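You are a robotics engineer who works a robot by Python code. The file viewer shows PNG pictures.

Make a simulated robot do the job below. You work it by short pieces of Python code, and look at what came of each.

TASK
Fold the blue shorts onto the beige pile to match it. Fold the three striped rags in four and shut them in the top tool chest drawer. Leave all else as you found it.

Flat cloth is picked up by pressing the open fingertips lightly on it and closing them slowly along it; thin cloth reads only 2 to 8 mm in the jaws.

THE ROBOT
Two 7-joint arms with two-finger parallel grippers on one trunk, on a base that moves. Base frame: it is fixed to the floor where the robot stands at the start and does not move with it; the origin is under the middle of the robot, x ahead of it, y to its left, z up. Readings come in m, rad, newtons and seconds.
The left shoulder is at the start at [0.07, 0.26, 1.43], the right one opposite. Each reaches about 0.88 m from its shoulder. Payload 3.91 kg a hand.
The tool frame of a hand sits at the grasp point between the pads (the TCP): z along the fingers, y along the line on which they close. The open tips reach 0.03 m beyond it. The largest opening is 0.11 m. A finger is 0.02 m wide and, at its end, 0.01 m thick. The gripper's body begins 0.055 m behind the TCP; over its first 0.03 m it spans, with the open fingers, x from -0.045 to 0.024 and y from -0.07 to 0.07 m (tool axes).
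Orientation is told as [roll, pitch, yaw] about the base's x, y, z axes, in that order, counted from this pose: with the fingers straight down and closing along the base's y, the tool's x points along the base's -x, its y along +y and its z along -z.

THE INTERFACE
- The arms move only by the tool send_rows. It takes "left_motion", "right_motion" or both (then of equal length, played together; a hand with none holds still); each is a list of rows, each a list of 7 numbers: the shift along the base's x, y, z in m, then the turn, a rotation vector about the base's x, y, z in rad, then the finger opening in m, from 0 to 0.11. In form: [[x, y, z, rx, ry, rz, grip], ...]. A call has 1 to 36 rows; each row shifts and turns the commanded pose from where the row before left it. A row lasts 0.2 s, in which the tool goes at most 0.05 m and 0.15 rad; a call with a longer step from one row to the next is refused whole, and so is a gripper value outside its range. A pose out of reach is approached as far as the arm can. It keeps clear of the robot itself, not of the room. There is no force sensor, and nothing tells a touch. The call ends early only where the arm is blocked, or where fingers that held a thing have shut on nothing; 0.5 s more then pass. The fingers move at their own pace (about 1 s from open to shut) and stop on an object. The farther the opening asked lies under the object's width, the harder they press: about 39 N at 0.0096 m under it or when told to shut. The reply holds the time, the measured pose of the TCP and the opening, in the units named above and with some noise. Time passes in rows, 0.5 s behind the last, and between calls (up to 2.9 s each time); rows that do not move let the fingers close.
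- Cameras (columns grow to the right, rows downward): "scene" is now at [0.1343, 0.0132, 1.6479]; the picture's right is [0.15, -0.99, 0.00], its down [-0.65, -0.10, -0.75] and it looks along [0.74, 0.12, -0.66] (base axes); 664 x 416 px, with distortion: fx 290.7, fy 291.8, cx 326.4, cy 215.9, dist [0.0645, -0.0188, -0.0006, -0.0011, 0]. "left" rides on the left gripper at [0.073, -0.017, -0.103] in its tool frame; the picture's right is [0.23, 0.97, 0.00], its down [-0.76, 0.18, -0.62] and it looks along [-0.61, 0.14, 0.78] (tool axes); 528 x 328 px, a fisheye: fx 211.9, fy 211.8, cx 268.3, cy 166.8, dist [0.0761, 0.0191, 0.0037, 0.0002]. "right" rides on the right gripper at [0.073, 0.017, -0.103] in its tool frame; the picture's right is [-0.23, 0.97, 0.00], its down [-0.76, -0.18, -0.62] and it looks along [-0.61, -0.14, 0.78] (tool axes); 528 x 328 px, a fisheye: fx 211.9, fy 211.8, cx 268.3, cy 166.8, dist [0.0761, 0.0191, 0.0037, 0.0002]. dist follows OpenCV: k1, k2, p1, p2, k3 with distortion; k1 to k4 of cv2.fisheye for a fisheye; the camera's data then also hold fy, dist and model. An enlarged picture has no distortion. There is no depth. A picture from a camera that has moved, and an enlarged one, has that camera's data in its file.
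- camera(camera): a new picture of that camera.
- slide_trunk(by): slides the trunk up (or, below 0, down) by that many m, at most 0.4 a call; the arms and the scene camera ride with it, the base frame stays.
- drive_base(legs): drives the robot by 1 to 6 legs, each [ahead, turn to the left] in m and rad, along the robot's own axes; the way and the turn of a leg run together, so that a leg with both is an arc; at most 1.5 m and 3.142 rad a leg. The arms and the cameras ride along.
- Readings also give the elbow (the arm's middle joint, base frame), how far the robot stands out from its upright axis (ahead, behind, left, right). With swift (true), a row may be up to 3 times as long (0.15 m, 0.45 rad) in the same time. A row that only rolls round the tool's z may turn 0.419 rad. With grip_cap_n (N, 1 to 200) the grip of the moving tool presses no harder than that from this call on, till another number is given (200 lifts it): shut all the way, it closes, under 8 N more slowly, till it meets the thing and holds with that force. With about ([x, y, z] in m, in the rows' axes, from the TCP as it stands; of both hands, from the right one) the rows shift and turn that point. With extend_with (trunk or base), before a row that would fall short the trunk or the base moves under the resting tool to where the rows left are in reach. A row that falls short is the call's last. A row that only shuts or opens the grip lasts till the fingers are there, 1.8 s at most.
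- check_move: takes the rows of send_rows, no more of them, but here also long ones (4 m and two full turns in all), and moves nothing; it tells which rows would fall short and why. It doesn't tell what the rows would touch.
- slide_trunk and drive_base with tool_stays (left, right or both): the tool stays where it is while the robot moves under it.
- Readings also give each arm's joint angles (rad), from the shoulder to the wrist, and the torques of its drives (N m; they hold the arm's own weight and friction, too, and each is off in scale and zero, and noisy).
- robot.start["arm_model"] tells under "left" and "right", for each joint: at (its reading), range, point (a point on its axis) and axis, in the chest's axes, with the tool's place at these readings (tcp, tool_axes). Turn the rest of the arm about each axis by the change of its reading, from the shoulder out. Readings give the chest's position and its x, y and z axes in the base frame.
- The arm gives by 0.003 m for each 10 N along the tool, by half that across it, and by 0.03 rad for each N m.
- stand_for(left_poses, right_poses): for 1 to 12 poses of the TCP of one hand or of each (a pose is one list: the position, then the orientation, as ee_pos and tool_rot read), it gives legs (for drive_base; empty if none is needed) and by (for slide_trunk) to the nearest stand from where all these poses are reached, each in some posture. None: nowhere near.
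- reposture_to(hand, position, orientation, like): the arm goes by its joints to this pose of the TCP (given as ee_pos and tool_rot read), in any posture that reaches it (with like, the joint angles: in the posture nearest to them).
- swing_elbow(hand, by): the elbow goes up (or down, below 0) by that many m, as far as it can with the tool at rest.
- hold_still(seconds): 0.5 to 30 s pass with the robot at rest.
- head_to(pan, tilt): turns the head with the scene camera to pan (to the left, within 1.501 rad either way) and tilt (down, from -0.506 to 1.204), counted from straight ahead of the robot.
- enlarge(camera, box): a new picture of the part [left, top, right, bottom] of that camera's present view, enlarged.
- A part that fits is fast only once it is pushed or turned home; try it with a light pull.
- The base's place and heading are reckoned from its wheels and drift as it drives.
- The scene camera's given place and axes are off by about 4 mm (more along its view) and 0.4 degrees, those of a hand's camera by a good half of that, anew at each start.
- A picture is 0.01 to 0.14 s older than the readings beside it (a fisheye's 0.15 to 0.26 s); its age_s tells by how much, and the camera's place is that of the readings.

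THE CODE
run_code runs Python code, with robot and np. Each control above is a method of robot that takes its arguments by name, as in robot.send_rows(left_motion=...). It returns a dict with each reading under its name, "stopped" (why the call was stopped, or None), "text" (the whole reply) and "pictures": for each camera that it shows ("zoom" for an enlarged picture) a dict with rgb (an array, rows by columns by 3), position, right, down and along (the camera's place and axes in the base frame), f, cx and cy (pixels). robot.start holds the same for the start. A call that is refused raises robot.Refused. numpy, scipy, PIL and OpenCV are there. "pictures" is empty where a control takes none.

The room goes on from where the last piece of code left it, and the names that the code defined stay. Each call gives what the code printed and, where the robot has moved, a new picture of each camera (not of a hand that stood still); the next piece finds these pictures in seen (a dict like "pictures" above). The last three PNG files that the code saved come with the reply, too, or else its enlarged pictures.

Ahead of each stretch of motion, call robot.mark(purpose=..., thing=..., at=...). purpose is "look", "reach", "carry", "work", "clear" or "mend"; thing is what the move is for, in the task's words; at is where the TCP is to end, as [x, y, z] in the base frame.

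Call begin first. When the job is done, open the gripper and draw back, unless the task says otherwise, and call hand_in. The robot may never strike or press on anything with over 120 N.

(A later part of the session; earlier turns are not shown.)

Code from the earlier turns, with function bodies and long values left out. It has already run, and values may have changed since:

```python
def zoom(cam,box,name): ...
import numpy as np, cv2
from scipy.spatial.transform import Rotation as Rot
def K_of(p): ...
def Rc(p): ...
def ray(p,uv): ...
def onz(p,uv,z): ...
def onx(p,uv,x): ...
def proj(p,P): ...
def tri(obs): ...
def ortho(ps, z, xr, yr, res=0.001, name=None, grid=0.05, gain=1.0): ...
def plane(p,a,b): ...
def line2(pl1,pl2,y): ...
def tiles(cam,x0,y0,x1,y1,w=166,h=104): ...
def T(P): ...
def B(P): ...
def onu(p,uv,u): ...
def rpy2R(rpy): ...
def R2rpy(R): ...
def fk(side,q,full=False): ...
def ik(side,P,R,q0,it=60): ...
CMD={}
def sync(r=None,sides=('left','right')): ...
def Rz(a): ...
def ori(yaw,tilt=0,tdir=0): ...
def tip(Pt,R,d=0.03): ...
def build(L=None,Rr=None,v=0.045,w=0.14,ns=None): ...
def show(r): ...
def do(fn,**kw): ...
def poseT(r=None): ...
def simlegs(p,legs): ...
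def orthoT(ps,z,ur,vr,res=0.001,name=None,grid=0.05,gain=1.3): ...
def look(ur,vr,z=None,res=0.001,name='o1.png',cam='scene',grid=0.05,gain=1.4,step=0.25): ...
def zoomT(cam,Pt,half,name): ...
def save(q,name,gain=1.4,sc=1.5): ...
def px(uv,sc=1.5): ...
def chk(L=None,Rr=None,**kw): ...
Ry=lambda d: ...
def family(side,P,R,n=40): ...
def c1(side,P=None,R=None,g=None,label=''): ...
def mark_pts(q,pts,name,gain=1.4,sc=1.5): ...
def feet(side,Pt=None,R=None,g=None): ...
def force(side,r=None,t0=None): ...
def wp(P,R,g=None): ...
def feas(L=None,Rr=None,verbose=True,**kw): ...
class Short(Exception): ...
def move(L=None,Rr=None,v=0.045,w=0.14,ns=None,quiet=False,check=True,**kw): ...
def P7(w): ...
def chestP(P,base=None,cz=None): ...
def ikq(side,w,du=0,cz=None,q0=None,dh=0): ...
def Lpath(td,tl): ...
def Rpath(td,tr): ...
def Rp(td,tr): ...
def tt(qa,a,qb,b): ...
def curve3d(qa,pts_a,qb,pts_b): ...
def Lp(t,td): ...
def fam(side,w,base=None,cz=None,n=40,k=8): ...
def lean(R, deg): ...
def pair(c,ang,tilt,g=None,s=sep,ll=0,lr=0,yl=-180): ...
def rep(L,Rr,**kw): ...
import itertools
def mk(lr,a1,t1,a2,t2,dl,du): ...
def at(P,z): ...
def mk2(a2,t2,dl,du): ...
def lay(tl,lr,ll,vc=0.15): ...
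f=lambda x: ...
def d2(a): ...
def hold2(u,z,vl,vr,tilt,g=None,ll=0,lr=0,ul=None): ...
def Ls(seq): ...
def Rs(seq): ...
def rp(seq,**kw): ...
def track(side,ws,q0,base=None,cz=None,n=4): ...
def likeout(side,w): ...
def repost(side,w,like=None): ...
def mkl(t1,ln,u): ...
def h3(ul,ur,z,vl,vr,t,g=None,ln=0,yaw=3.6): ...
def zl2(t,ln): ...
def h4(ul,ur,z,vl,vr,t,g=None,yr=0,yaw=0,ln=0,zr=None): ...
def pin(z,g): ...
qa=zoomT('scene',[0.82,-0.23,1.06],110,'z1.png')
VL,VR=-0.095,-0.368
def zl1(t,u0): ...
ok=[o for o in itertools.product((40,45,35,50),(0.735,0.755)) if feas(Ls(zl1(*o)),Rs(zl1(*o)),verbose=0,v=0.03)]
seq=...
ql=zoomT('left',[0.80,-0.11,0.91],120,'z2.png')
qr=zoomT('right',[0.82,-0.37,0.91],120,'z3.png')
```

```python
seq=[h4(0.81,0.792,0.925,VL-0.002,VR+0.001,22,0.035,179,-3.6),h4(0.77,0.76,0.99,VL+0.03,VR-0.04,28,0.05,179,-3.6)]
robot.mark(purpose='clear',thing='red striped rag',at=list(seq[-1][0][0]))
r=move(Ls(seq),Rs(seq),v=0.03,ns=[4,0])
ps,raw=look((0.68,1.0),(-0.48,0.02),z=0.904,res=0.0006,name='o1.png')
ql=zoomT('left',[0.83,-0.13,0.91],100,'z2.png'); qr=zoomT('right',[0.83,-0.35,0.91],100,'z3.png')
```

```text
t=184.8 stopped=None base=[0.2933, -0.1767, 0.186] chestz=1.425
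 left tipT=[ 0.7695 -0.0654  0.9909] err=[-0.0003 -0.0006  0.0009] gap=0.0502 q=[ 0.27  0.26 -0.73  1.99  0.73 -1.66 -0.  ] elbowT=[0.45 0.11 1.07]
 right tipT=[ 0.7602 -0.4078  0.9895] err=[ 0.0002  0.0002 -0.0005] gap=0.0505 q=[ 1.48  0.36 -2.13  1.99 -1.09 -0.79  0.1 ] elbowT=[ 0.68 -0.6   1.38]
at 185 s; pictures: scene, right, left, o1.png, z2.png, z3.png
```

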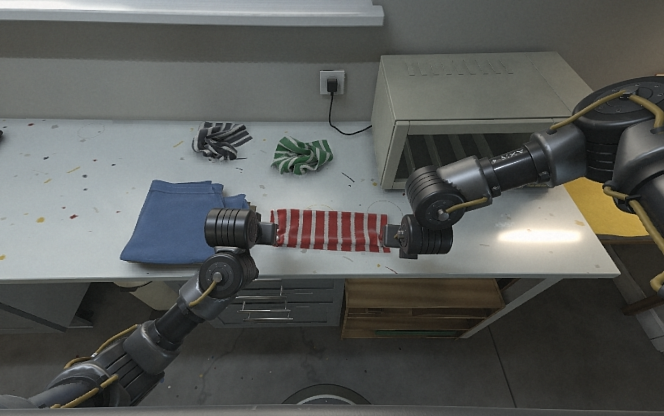

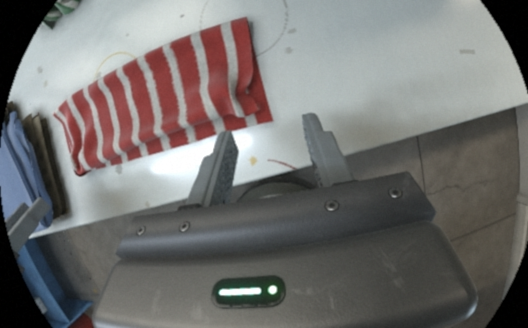

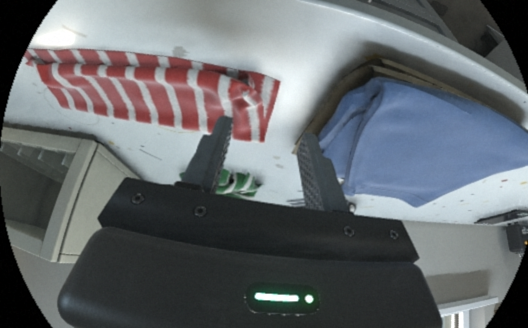

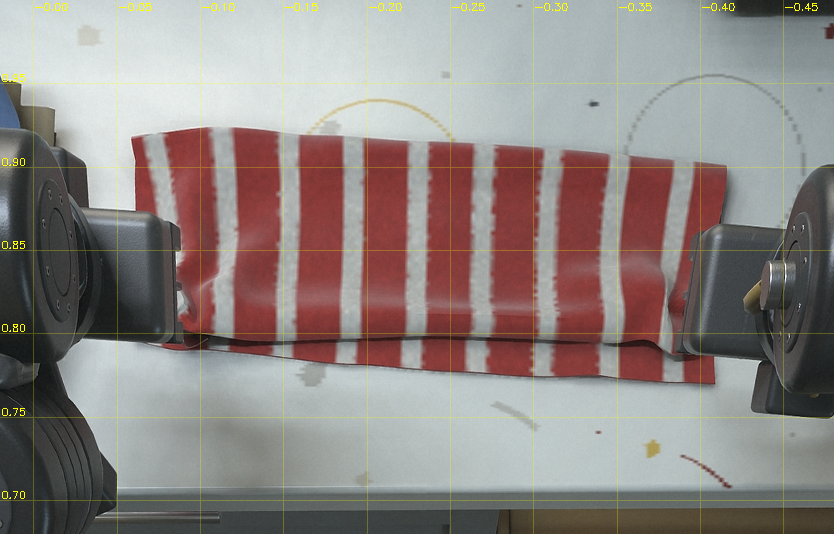

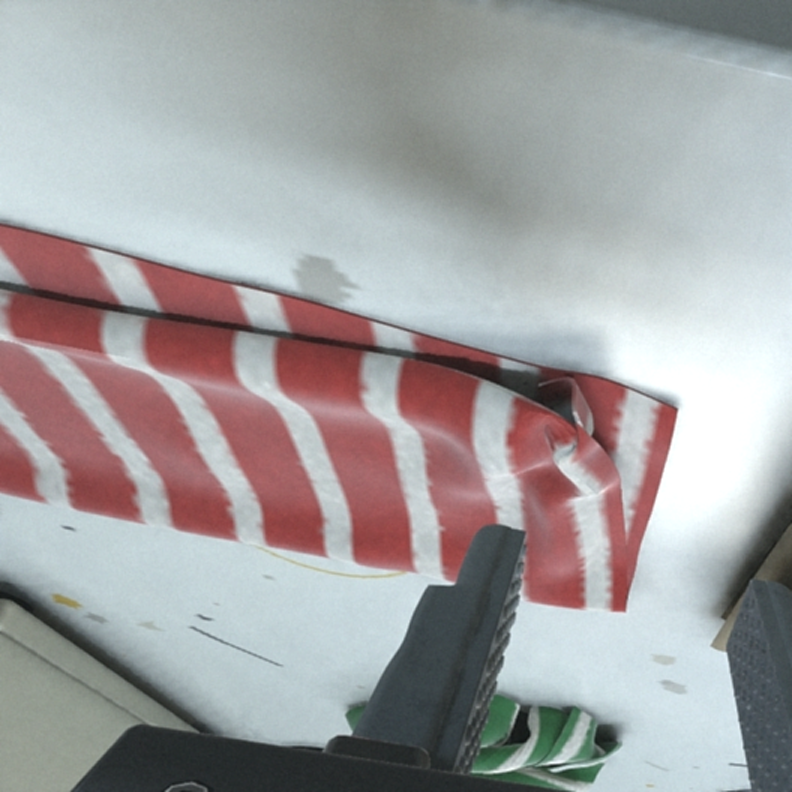

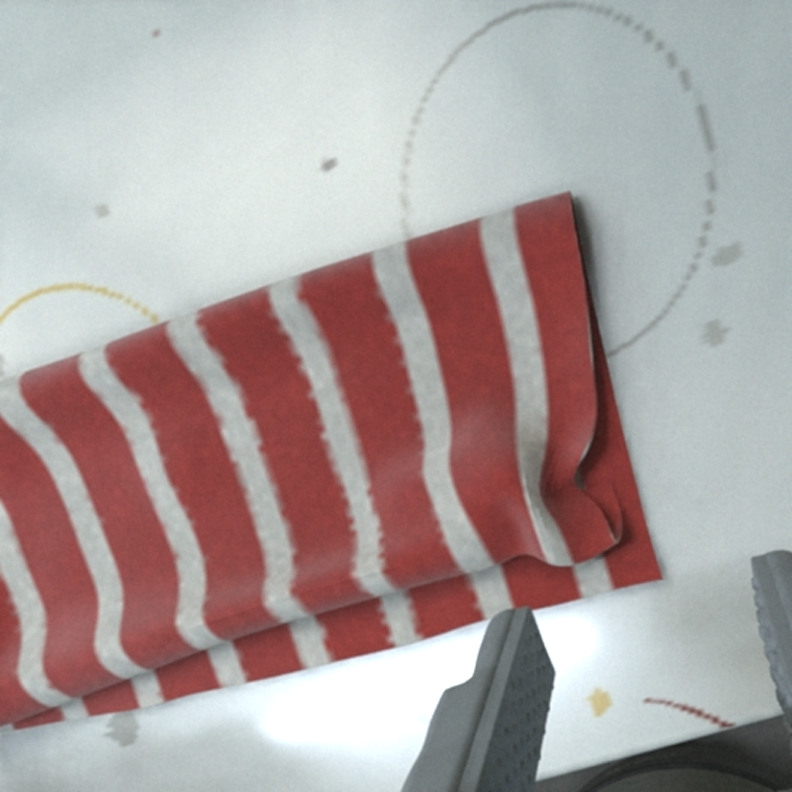

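```python
qa=zoomT('scene',[0.74,0.0,0.76],70,None); save(qa,'z1.png',gain=1.8)
ql=zoomT('left',[0.74,0.0,0.78],70,None); save(ql,'z2.png',gain=1.6)
```

```text
at 185 s; pictures: z1.png, z2.png
```

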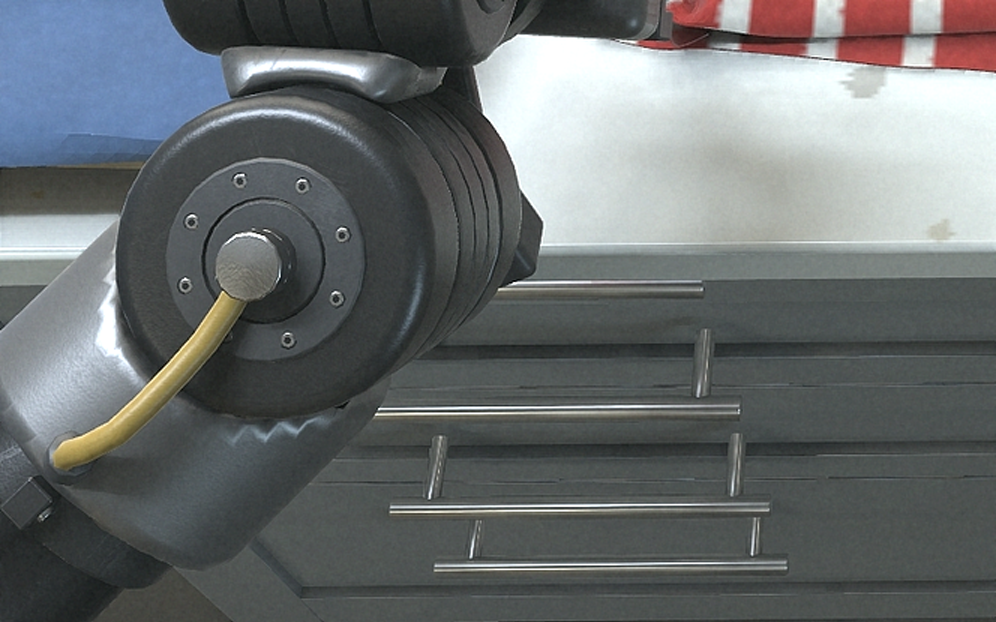

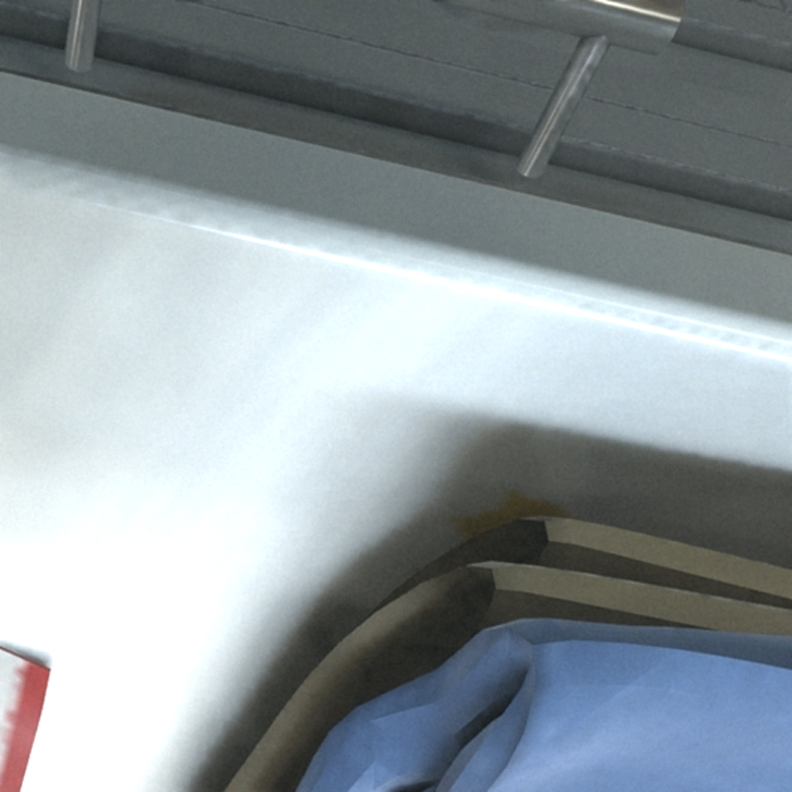

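```python
print(T(onz(qa,px((704,290)),0.793)),T(onz(qa,px((741,411)),0.646)),T(onz(qa,px((770,509)),0.501)),T(onz(qa,px((389,510)),0.501)),T(onz(qa,px((787,566)),0.395)))
print('edge',T(onz(qa,px((800,245)),0.9)))
Hc=np.array([0.742,-0.005,0.793])
RH=ori(-90,72,0)
def hp(d,g=None): return (B(Hc)+RH[:,2]*(-0.012-d),RH,g)     # bar 18 mm behind the tips
def hpull(du,g=None): return (B(Hc+[-du,0,0])+RH[:,2]*(-0.012),RH,g)
tail=[hp(0.075,0.05),hp(0,0.05),hpull(0.17),hpull(0.34)]
rs=np.random.RandomState(1); good=[]
for i in range(40):
    o=(rs.uniform(0.62,0.68),rs.uniform(-0.05,0.04),rs.uniform(0.93,0.99),rs.uniform(-70,-30),rs.uniform(35,60),rs.uniform(-25,10))
    L=[wp(np.array(o[:3]),ori(*o[3:]),0.05)]+tail
    if feas(L,None,verbose=0,v=0.05,w=0.149): good.append(o)
print(np.round(good,2))
```

```text
[ 0.7374 -0.094   0.793 ] [ 0.7392 -0.0933  0.646 ] [ 0.7389 -0.0928  0.501 ] [0.7389 0.1107 0.501 ] [ 0.7401 -0.092   0.395 ]
edge [ 0.7089 -0.1455  0.9   ]
[[  0.65   0.01   0.93 -57.91  38.67 -21.77]
 [  0.63   0.03   0.93 -43.18  45.43  -5.45]
 [  0.67   0.03   0.94 -68.44  39.25   5.73]
 [  0.64   0.02   0.94 -52.08  57.71 -14.72]
 [  0.64  -0.04   0.93 -42.85  40.29 -15.71]
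 [  0.66  -0.     0.99 -46.54  57.59 -20.19]
 [  0.63   0.02   0.95 -63.39  58.19 -12.83]
 [  0.67   0.02   0.98 -45.05  53.77 -12.79]
 [  0.64   0.03   0.96 -31.41  51.59  -3.24]
 [  0.63   0.04   0.96 -46.86  45.2  -16.7 ]
 [  0.67   0.     0.93 -45.31  43.17  -6.55]
 [  0.62   0.02   0.98 -33.08  52.79 -20.65]
 [  0.62  -0.04   0.94 -41.48  48.99 -24.56]
 [  0.66   0.02   0.94 -69.26  36.75  -7.98]
 [  0.66   0.     0.95 -30.46  49.49 -11.7 ]
 [  0.64   0.04   0.94 -64.95  38.38  -7.3 ]
 [  0.67   0.03   0.96 -48.15  54.97 -15.  ]]
at 185 s; pictures: scene
```

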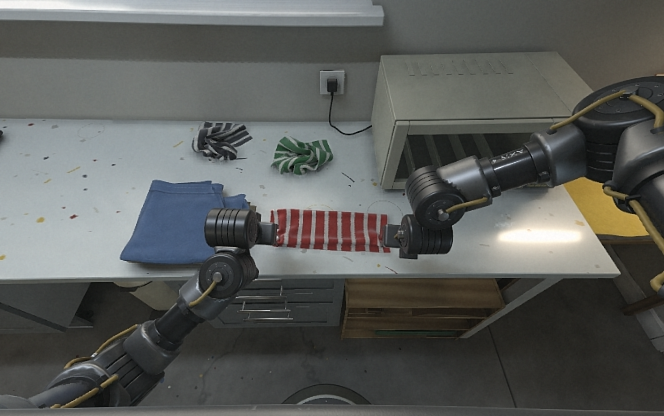

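```python
Hc=np.array([0.738,0.008,0.793]); o=good[3]
robot.mark(purpose='reach',thing='top tool chest drawer',at=list(hp(0)[0]))
r=move([wp(np.array(o[:3]),ori(*o[3:]),0.05),hp(0.07,0.05)],None,v=0.045,w=0.149)
qa=zoomT('scene',[0.72,0.0,0.79],60,None); save(qa,'z1.png',gain=1.8)
ql=zoomT('left',Hc,110,None); mark_pts(ql,[B(Hc+[0,d,0]) for d in (-0.1,-0.05,0,0.05,0.1)],'z2.png',gain=1.6)
```

```text
t=187.9 stopped=None base=[0.2932, -0.1767, 0.186] chestz=1.425
 left tipT=[0.6897 0.0061 0.81  ] err=[ 0.0014 -0.0016  0.0008] gap=0.0502 q=[-0.22  0.27 -0.67  1.34  0.65  0.1  -1.16] elbowT=[0.27 0.11 1.06]
 right tipT=[ 0.7608 -0.4081  0.9885] err=[ 0.0008  0.0001 -0.0015] gap=0.0505 q=[ 1.48  0.36 -2.13  1.99 -1.09 -0.79  0.1 ] elbowT=[ 0.68 -0.6   1.38]
at 188 s; pictures: scene, left, z1.png, z2.png
```

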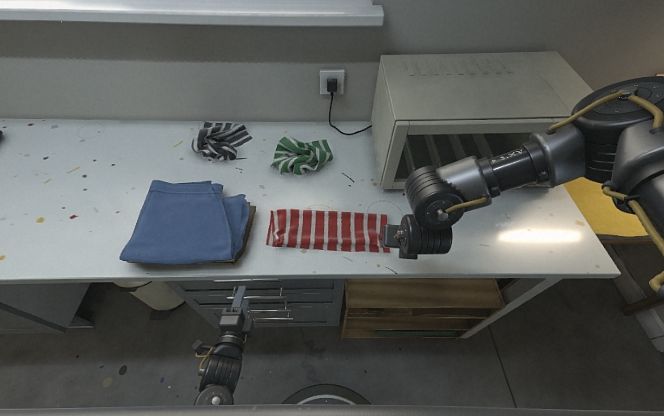

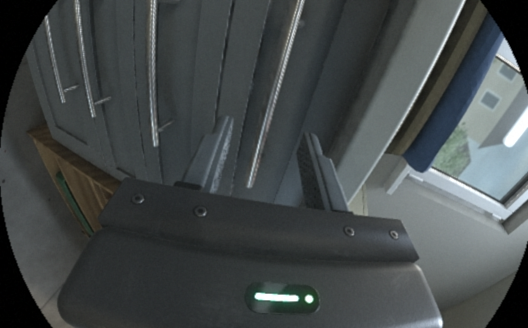

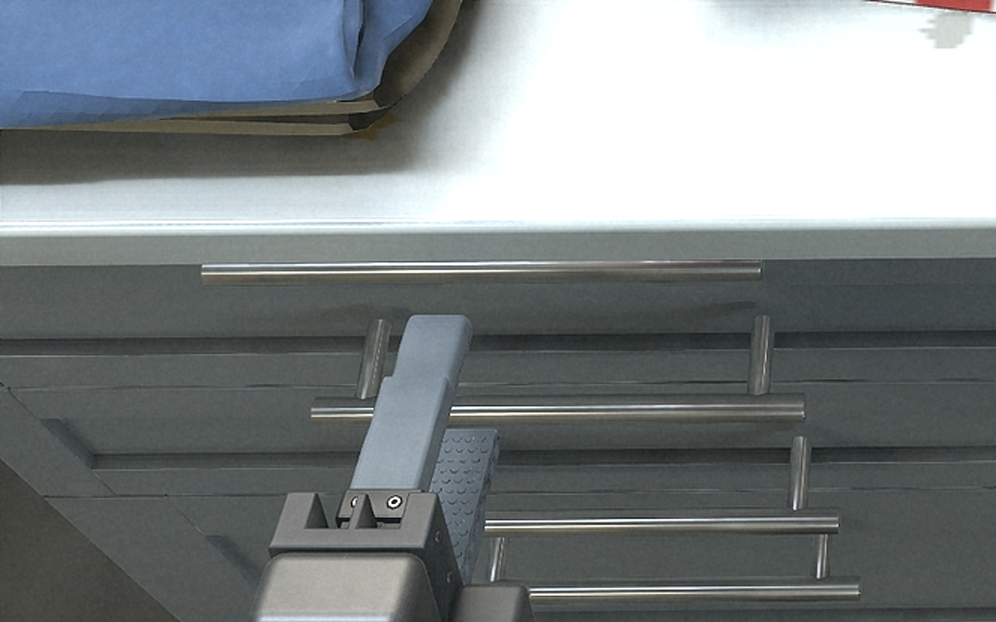

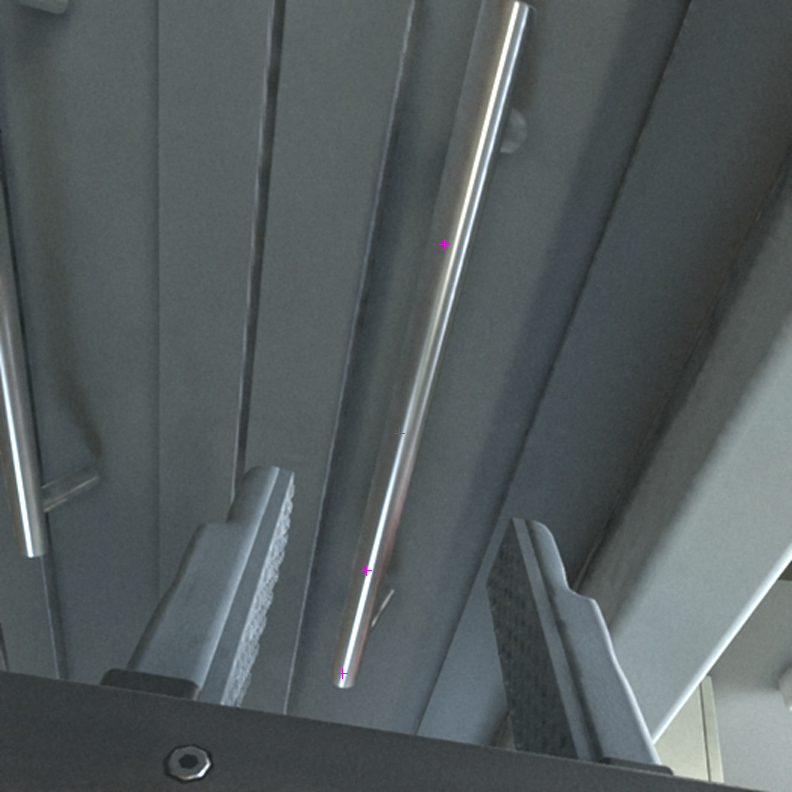

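```python
r=move([hp(0.0,0.04),hp(0.0,0.0)],None,v=0.03,ns=[0,1])
tq=np.array(r['left_joint torques'])
robot.mark(purpose='work',thing='top tool chest drawer',at=list(hpull(0.33)[0]))
r=move([hpull(0.02),hpull(0.10),hpull(0.22)],None,v=[0.01,0.025,0.035])
print(np.array(r['left_joint torques'])-tq)
qa=zoomT('scene',[0.62,0.0,0.78],110,None); save(qa,'z1.png',gain=1.8)
```

```text
t=189.5 stopped=None base=[0.2933, -0.1767, 0.186] chestz=1.425
 left tipT=[0.7564 0.0069 0.7903] err=[ 0.0014 -0.0009  0.0027] gap=0.0115 q=[-0.06  0.2  -0.64  1.11  0.57  0.14 -1.11] elbowT=[0.33 0.09 1.05]
 right tipT=[ 0.7601 -0.4082  0.9887] err=[ 0.0001 -0.0001 -0.0013] gap=0.0505 q=[ 1.48  0.36 -2.13  1.99 -1.09 -0.79  0.1 ] elbowT=[ 0.68 -0.6   1.38]
t=192.0 stopped=None base=[0.2932, -0.1767, 0.186] chestz=1.425
 left tipT=[0.5357 0.0045 0.7904] err=[ 0.0011 -0.0032  0.0027] gap=0.0115 q=[-0.49  0.25 -0.69  1.32  0.78  0.36 -1.13] elbowT=[0.17 0.11 1.09]
 right tipT=[ 0.7594 -0.4086  0.989 ] err=[-0.0005 -0.0007 -0.001 ] gap=0.0505 q=[ 1.48  0.36 -2.13  1.99 -1.09 -0.79  0.1 ] elbowT=[ 0.68 -0.6   1.38]
[-10.86   1.37   0.85  -0.95   1.59  -0.3    0.04]
at 192 s; pictures: scene, left, z1.png
```

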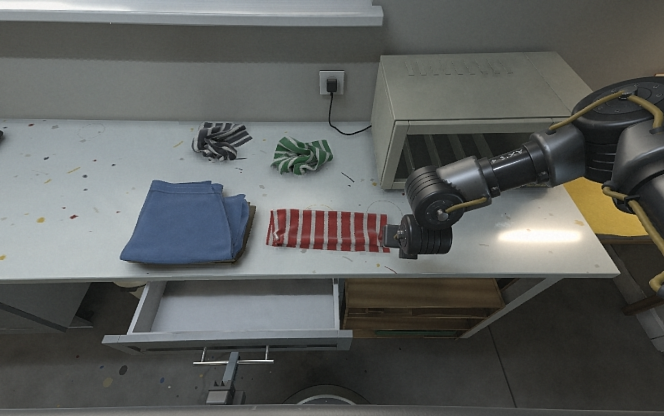

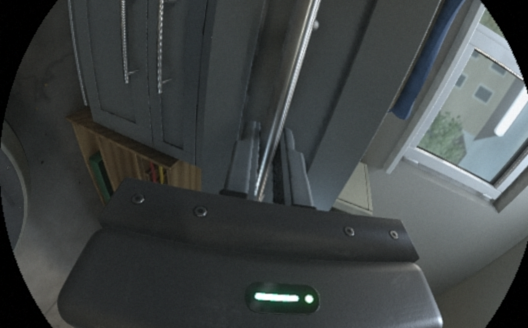

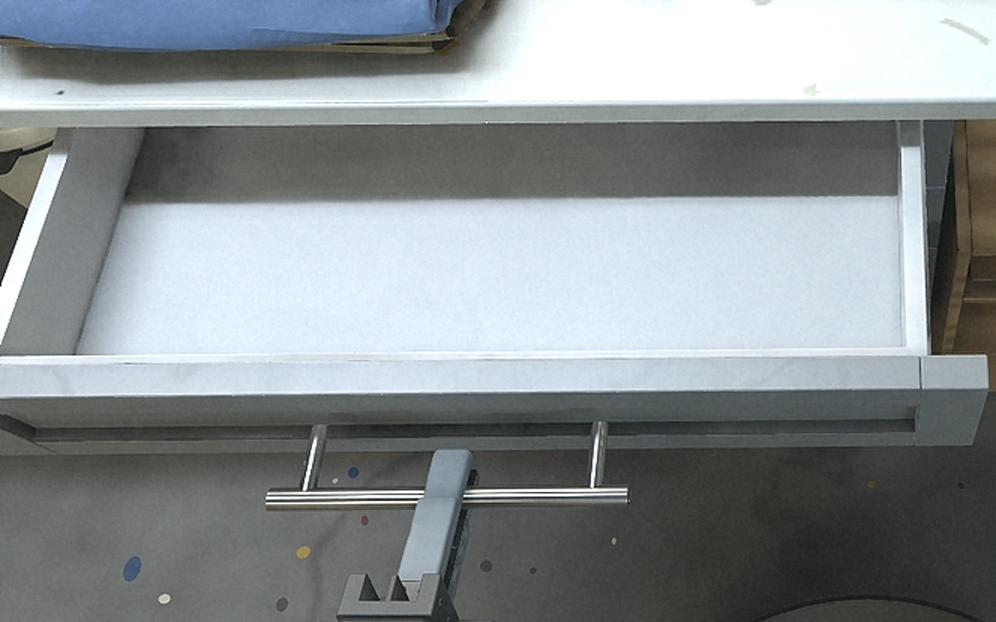

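```python
Hc=np.array([0.738,0.005,0.795])
r=move([hpull(0.29),hpull(0.34)],None,v=[0.03,0.017])
print(np.array(r['left_joint torques'])-tq)
qa=zoomT('scene',[0.58,0.0,0.78],130,None); save(qa,'z1.png',gain=1.6)
```

```text
t=193.6 stopped=None base=[0.2932, -0.1767, 0.186] chestz=1.425
 left tipT=[0.4157 0.0032 0.7904] err=[ 0.0008 -0.0015  0.0008] gap=0.0115 q=[-0.67  0.2  -0.67  1.23  0.88  0.6  -1.07] elbowT=[0.11 0.09 1.12]
 right tipT=[ 0.76   -0.4082  0.9894] err=[ 0.0001 -0.0001 -0.0006] gap=0.0505 q=[ 1.48  0.36 -2.13  1.99 -1.09 -0.79  0.1 ] elbowT=[ 0.68 -0.6   1.38]
[-17.34   0.4   -2.26  -0.47   1.     1.03   0.07]
at 194 s; pictures: scene, left, z1.png
```

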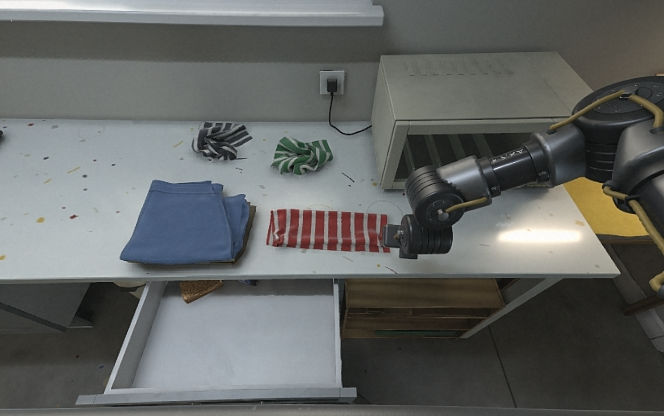

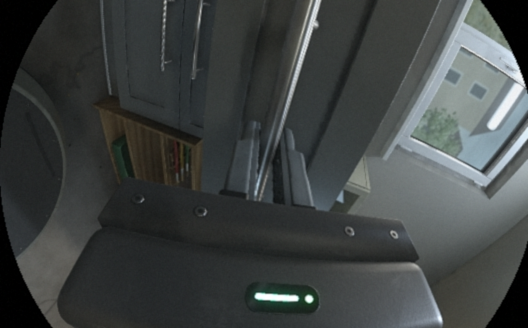

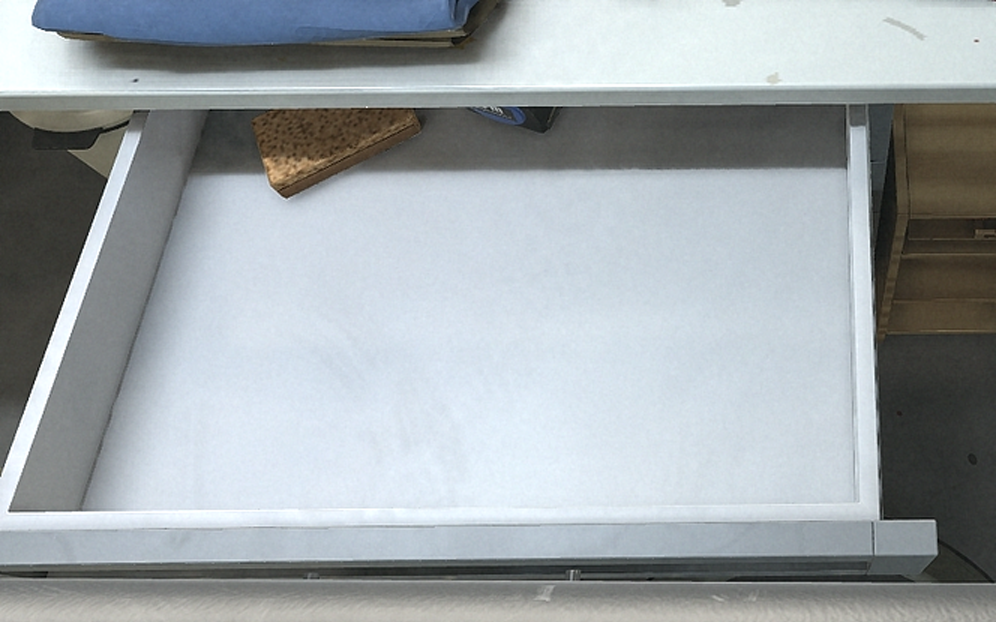

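```python
def onv(p,uv,v):
    d=T(ray(p,uv)); o=T(p['position']); t=(v-o[1])/d[:,1]; return (o+t[:,None]*d).squeeze()
print('right wall',T(onz(qa,px((858,500)),0.84)),T(onz(qa,px((848,110)),0.84)),T(onz(qa,px((853,490)),0.74)))
vr=T(onz(qa,px((858,500)),0.84))[1]; vl=2*0.005-vr
print(vr,vl,'left top',onv(qa,px((10,510)),vl),onv(qa,px((148,112)),vl),'left bottom',onv(qa,px((82,510)),vl),onv(qa,px((205,112)),vl))
qdr=qa
rs=np.random.RandomState(2); good=[]
head=[hpull(0.34,0.045),(hpull(0.34)[0]-0.045*RH[:,2],RH,0.045)]
for i in range(30):
    o=(rs.uniform(0.37,0.42),rs.uniform(0.05,0.2),rs.uniform(0.95,0.98),rs.uniform(-100,-80),rs.uniform(40,65),rs.uniform(-30,10))
    L=head+[wp(np.array(o[:3]),ori(*o[3:]),0.05),wp(np.array([0.62,0.2,1.02]),ori(-110,35,-15),0.05)]
    if feas(L,None,verbose=0,v=0.05,w=0.149): good.append(o)
print(np.round(good,2))
```

```text
right wall [ 0.4671 -0.2519  0.84  ] [ 0.7175 -0.2501  0.84  ] [ 0.4845 -0.2515  0.74  ]
-0.2519278108864179 0.2619278108864179 left top [0.4641 0.2619 0.8327] [0.7179 0.2619 0.8388] left bottom [0.4723 0.2619 0.7555] [0.7493 0.2619 0.7659]
[[  0.39   0.05   0.97 -91.29  50.51 -16.79]
 [  0.38   0.14   0.96 -94.66  55.53  -8.83]
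 [  0.38   0.13   0.96 -84.29  61.35 -10.23]
 [  0.41   0.06   0.97 -98.69  50.7  -26.14]
 [  0.38   0.14   0.96 -97.86  45.51 -16.01]
 [  0.39   0.08   0.97 -90.34  52.63 -14.52]
 [  0.41   0.14   0.95 -85.98  64.11 -10.  ]
 [  0.41   0.1    0.97 -91.45  50.92   1.06]
 [  0.4    0.19   0.97 -98.36  49.16   4.03]
 [  0.39   0.05   0.96 -98.66  64.85   8.82]
 [  0.41   0.14   0.97 -96.62  47.33  -9.04]
 [  0.39   0.06   0.98 -91.17  52.6  -17.06]
 [  0.38   0.11   0.97 -85.27  49.48 -29.48]
 [  0.41   0.09   0.97 -99.49  56.56 -14.5 ]
 [  0.39   0.11   0.96 -88.98  64.32 -25.49]
 [  0.39   0.06   0.97 -86.85  45.37 -13.33]
 [  0.4    0.15   0.96 -82.37  59.45 -24.64]
 [  0.41   0.16   0.97 -89.13  45.52   6.74]
 [  0.4    0.1    0.96 -81.72  50.49  -8.39]
 [  0.4    0.17   0.97 -96.47  54.78 -10.43]
 [  0.4    0.15   0.96 -96.27  42.76 -19.04]
 [  0.37   0.14   0.96 -96.25  42.38 -18.65]
 [  0.38   0.09   0.96 -89.01  61.13   9.54]
 [  0.37   0.08   0.97 -96.77  61.75 -21.3 ]
 [  0.41   0.15   0.97 -99.38  45.74  -1.81]
 [  0.37   0.05   0.96 -88.2   41.31 -27.37]
 [  0.37   0.11   0.97 -96.04  61.91 -12.7 ]
 [  0.4    0.09   0.97 -80.93  51.2  -21.72]
 [  0.39   0.12   0.97 -89.49  41.06 -23.42]
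 [  0.39   0.16   0.97 -84.46  52.57   8.27]]
at 194 s; pictures: scene
```

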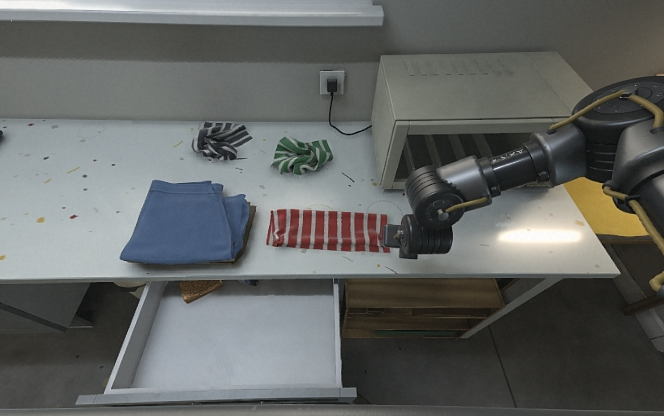

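```python
o=good[1]
Sc=np.array([0.846,-0.236,0.903]); RS=ori(176.5,0)
L=head+[wp(np.array(o[:3]),ori(*o[3:]),0.05),wp(np.array([0.60,0.22,1.03]),ori(-105,35,-15),0.05)]
Rr=[None,None,wp(np.array([0.80,-0.32,0.985]),ori(178,14,10),0.055),wp(at(Sc,0.935),RS,0.055)]
robot.mark(purpose='reach',thing='red striped rag',at=list(tip(Sc,RS)))
r=move(L,Rr,v=0.045,w=0.149,ns=[2,0,0,0])
qr=zoomT('right',Sc,130,None); mark_pts(qr,feet('right',Sc),'z1.png')
qa=zoomT('scene',[0.66,0.08,0.78],70,None); save(qa,'z2.png',gain=1.5)
ql=zoomT('left',[0.70,0.12,0.76],70,None); save(ql,'z3.png',gain=1.5)
```

```text
t=198.1 stopped=None base=[0.2933, -0.1767, 0.186] chestz=1.425
 left tipT=[0.6005 0.2189 1.0297] err=[ 0.0007 -0.0011 -0.0003] gap=0.0505 q=[-0.57  1.77 -0.59  2.3   0.24 -0.49 -0.18] elbowT=[0.38 0.4  1.46]
 right tipT=[ 0.8458 -0.2364  0.934 ] err=[-0.0002 -0.0004 -0.001 ] gap=0.0533 q=[ 1.34 -0.26 -2.12  0.62 -1.09  0.25 -0.51] elbowT=[ 0.67 -0.37  1.33]
at 198 s; pictures: scene, right, left, z1.png, z2.png, z3.png
```

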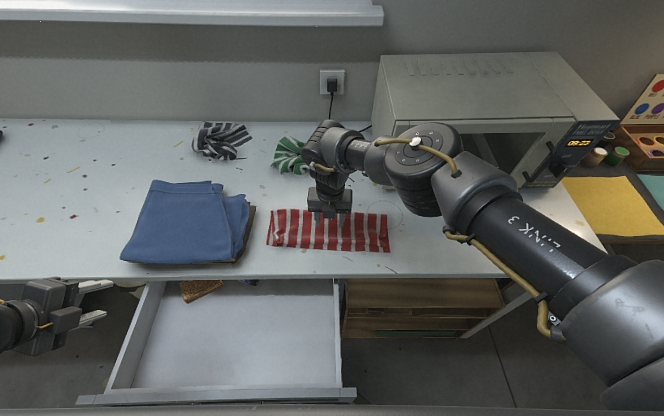

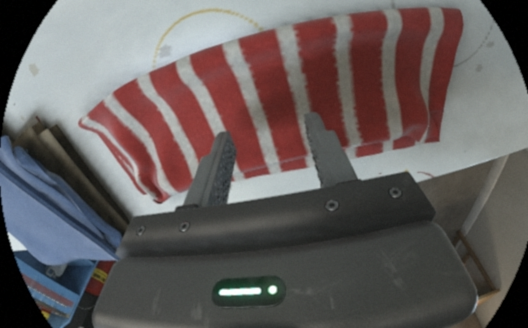

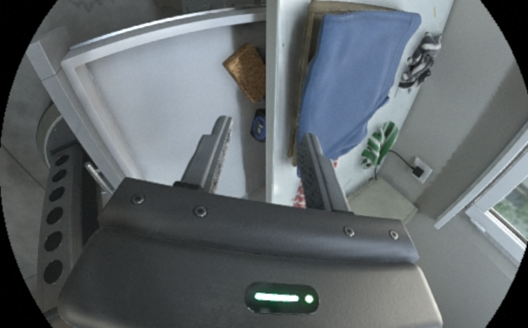

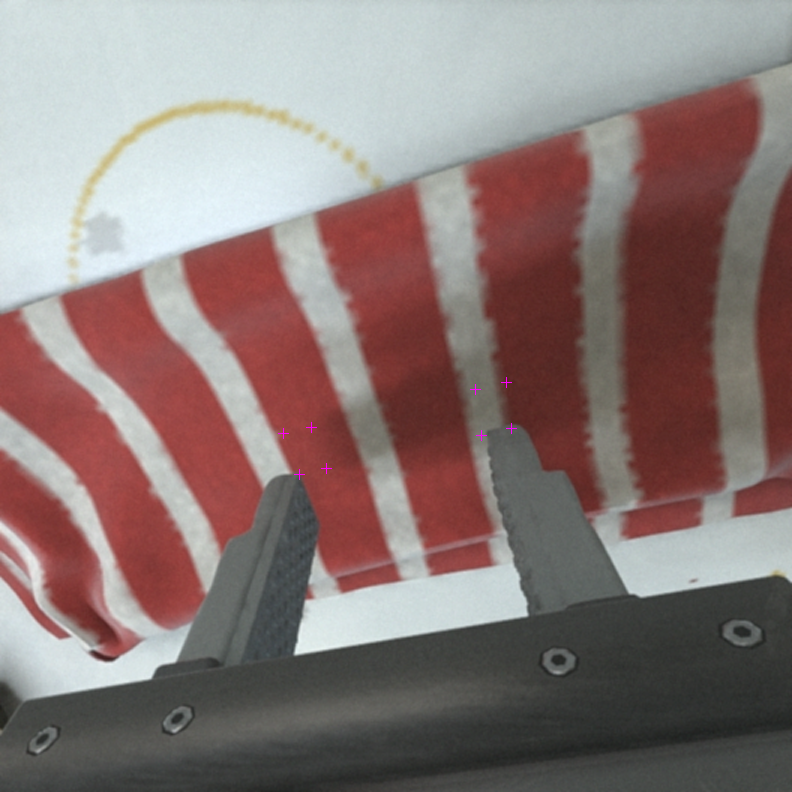

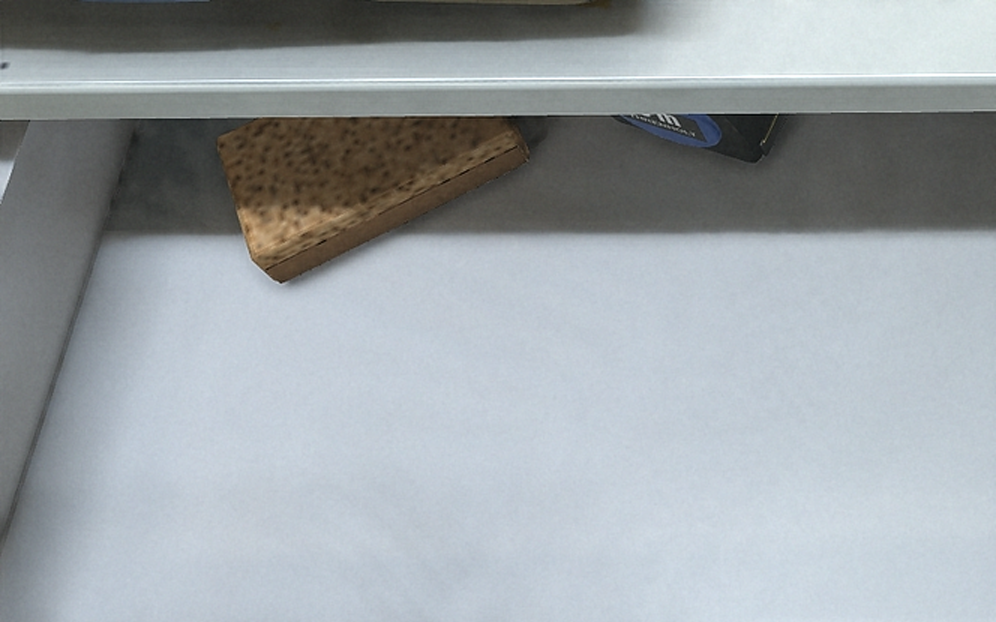

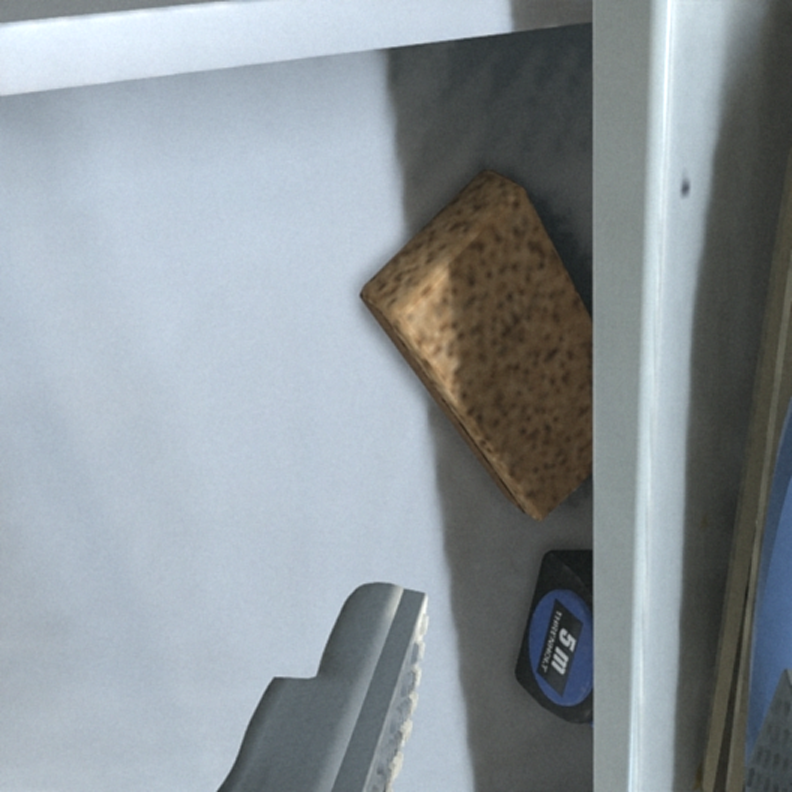

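```python
tt(qa,(280,282),ql,(361,294)); tt(qa,(528,160),ql,(535,519))
for z in (0.745,0.755,0.765): print(z,T(onz(qa,px((350,234)),z))[0],T(onz(ql,px((405,215)),z))[0])
r=move(None,[wp(at(Sc,0.914),RS),wp(at(Sc,0.8978),RS)],v=[0.02,0.008])
robot.mark(purpose='work',thing='red striped rag',at=list(CMD['right'][0]))
r=move(None,[wp(at(Sc,0.8982),RS,0.0)],ns=[6])
qr=zoomT('right',Sc,130,'z1.png')
```

```text
[0.6785 0.1784 0.7658] miss 0.0015
[0.731  0.0827 0.7797] miss 0.0084
0.745 0.7075540687819679 0.7068546150671887
0.755 0.7038102365790772 0.7022935317061286
0.765 0.7000664043761864 0.6977324483450685
t=199.5 stopped=None base=[0.2932, -0.1767, 0.186] chestz=1.425
 left tipT=[0.5991 0.2188 1.0302] err=[-0.0007 -0.0014  0.0001] gap=0.0505 q=[-0.57  1.77 -0.59  2.3   0.24 -0.49 -0.18] elbowT=[0.38 0.4  1.46]
 right tipT=[ 0.846  -0.2361  0.9019] err=[-0.0001 -0.0001  0.0041] gap=0.0533 q=[ 1.24 -0.36 -2.31  0.37 -1.01  0.41 -0.54] elbowT=[ 0.64 -0.34  1.29]
t=206.7 stopped=None base=[0.2933, -0.1767, 0.186] chestz=1.425
 left tipT=[0.5993 0.2188 1.0305] err=[-0.0005 -0.0014  0.0004] gap=0.0505 q=[-0.57  1.77 -0.59  2.3   0.25 -0.49 -0.18] elbowT=[0.38 0.4  1.46]
 right tipT=[ 0.8473 -0.237   0.902 ] err=[ 0.0014 -0.0006  0.0038] gap=0.0040 q=[ 1.23 -0.37 -2.35  0.34 -1.    0.46 -0.53] elbowT=[ 0.64 -0.33  1.29]
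at 207 s; pictures: scene, right, z1.png
```

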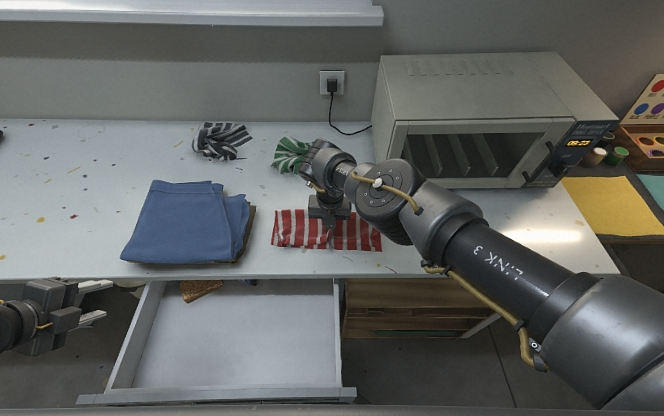

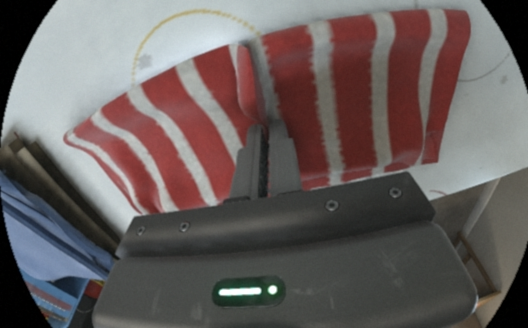

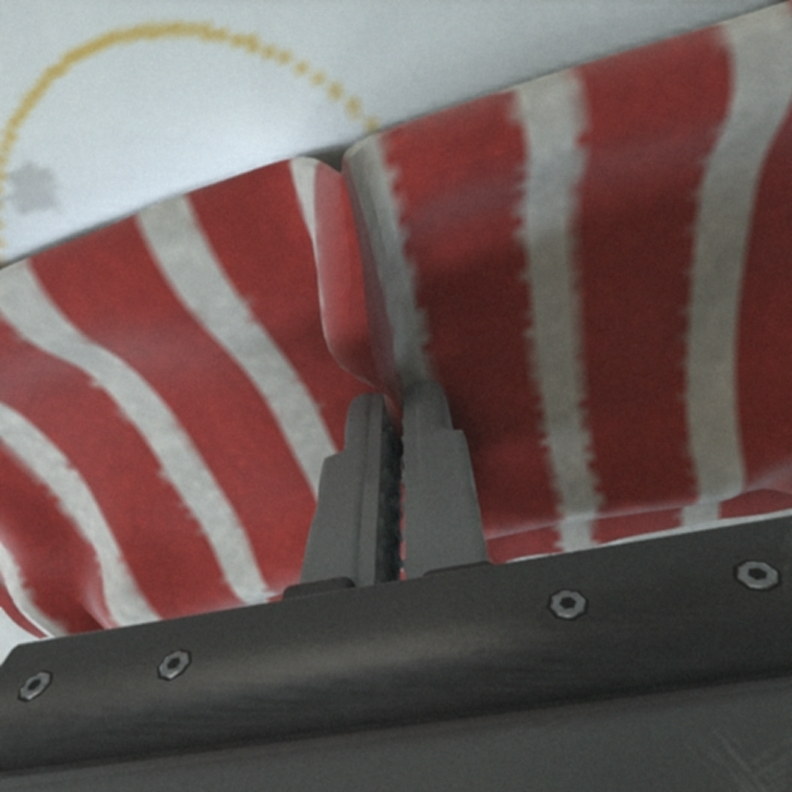

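```python
ZD=0.75
def dl(u,v,z,t,td,g=None,yaw=179.5,ln=0): return wp(np.array([u,v,z]),Rot.from_rotvec(B([0,-np.radians(ln),0])).as_matrix()@ori(yaw,t,td),g)
lift=[dl(0.84,-0.236,0.97,0,90,yaw=177),dl(0.80,-0.20,1.09,15,90,ln=8)]
def carry(vf): return [dl(0.62,vf+0.14,1.07,35,90,ln=5),dl(0.575,vf+0.155,0.93,38,90),dl(0.575,vf+0.115,0.88,42,90),dl(0.575,vf+0.045,0.822,45,90),dl(0.575,vf,0.787,45,90)]
print(rep(None,lift+carry(-0.053),v=0.045))
robot.mark(purpose='carry',thing='red striped rag',at=list(carry(-0.053)[-1][0]))
r=move(None,lift,v=0.035)
qa=zoomT('scene',[0.8,-0.2,1.0],80,'z1.png'); qr=zoomT('right',[0.8,-0.2,1.02],110,'z2.png'); ql=zoomT('left',[0.8,-0.2,1.02],50,'z3.png')
```

```text
right hand would fall short: row 15, 16, 17 (row 15: the arm would meet the robot's body; short by 0.032 m and 0.017 rad; another posture of the arm reaches the last pose; with extend_with the robot looks for a place from which the rows are in reach)
t=208.6 stopped=None base=[0.2933, -0.1767, 0.186] chestz=1.425
 left tipT=[0.6002 0.2184 1.0303] err=[ 0.0005 -0.0016  0.0003] gap=0.0505 q=[-0.57  1.78 -0.59  2.3   0.25 -0.49 -0.18] elbowT=[0.38 0.4  1.46]
 right tipT=[ 0.7994 -0.2006  1.0902] err=[-0.0005 -0.0009  0.0001] gap=0.0037 q=[ 1.54  0.11 -1.7   1.53 -1.14 -0.12 -0.18] elbowT=[ 0.7  -0.5   1.41]
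at 212 s; pictures: scene, right, z1.png, z2.png, z3.png
```

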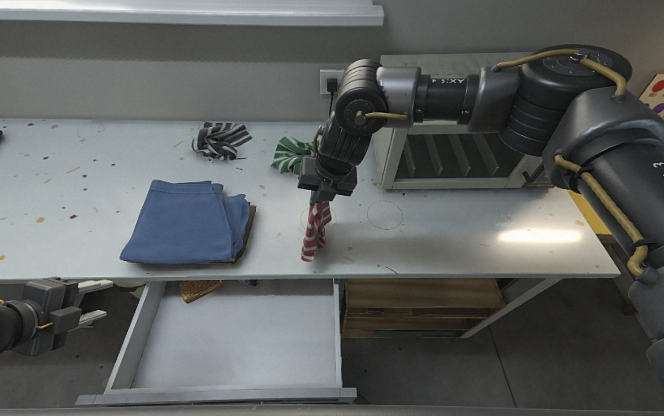

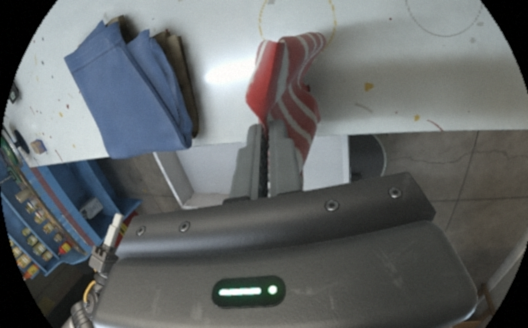

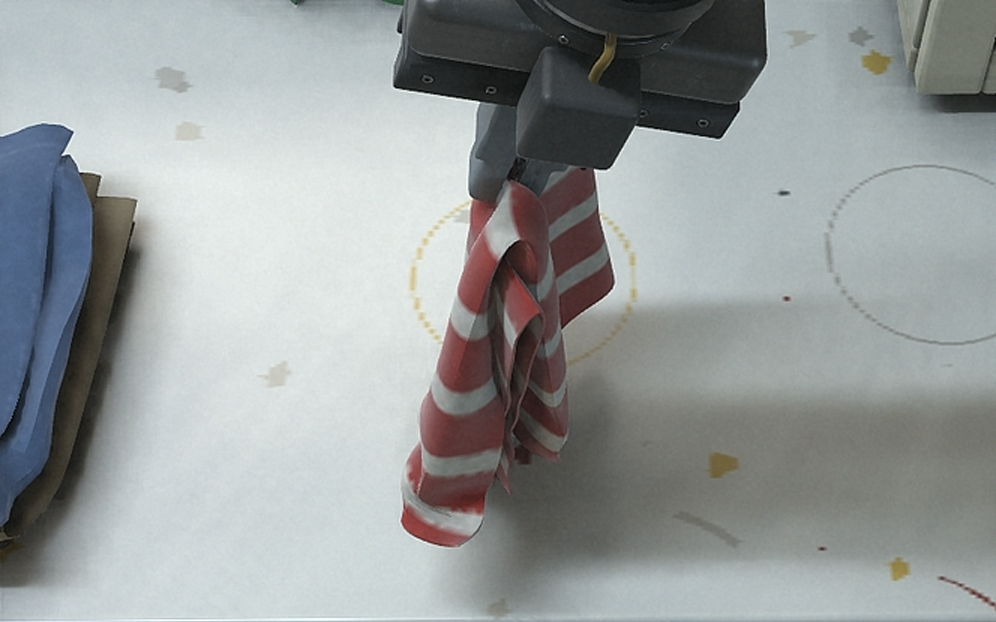

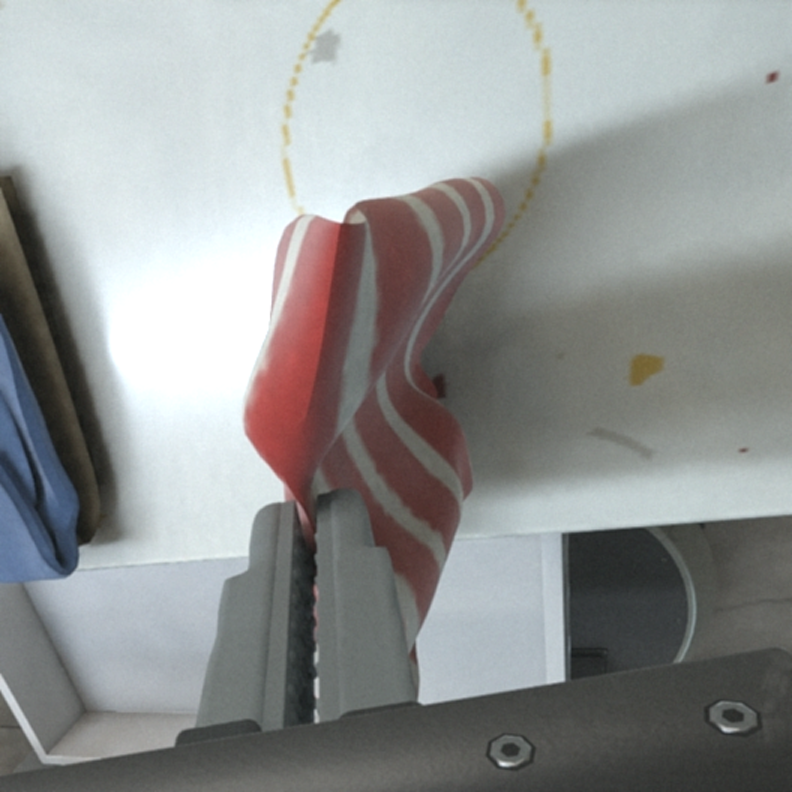

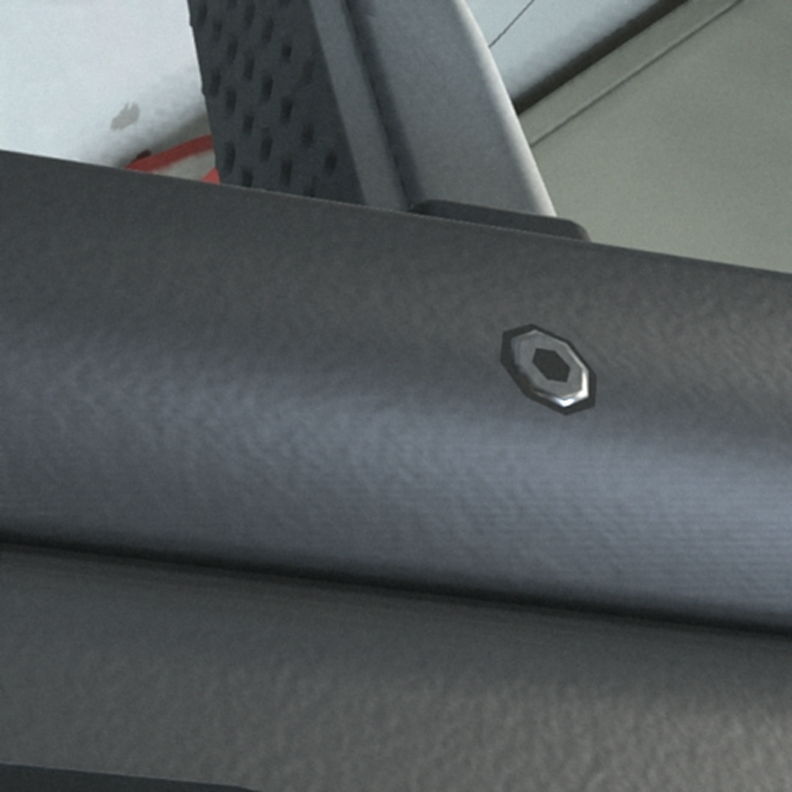

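```python
def carry(vf,u,t0,ln,zt): return [dl(u+0.06,vf+0.13,zt,t0,90,ln=ln),dl(u,vf+0.15,0.93,t0,90,ln=ln),dl(u,vf+0.115,0.88,max(t0,42),90,ln=ln/2),dl(u,vf+0.045,0.822,45,90),dl(u,vf,0.787,45,90)]
ok=[o for o in itertools.product((-0.053,-0.07),(0.58,0.595),(38,48,28),(0,10,-8),(1.08,)) if feas(None,carry(*o),verbose=0,v=0.04)]
print(ok)
```

```text
[(-0.053, 0.58, 48, 0, 1.08), (-0.053, 0.58, 48, 10, 1.08), (-0.053, 0.58, 48, -8, 1.08), (-0.053, 0.595, 48, 0, 1.08), (-0.053, 0.595, 48, 10, 1.08), (-0.053, 0.595, 48, -8, 1.08), (-0.07, 0.58, 48, 0, 1.08), (-0.07, 0.58, 48, 10, 1.08), (-0.07, 0.58, 48, -8, 1.08), (-0.07, 0.595, 48, 0, 1.08), (-0.07, 0.595, 48, 10, 1.08), (-0.07, 0.595, 48, -8, 1.08)]
at 212 s; pictures: scene
```

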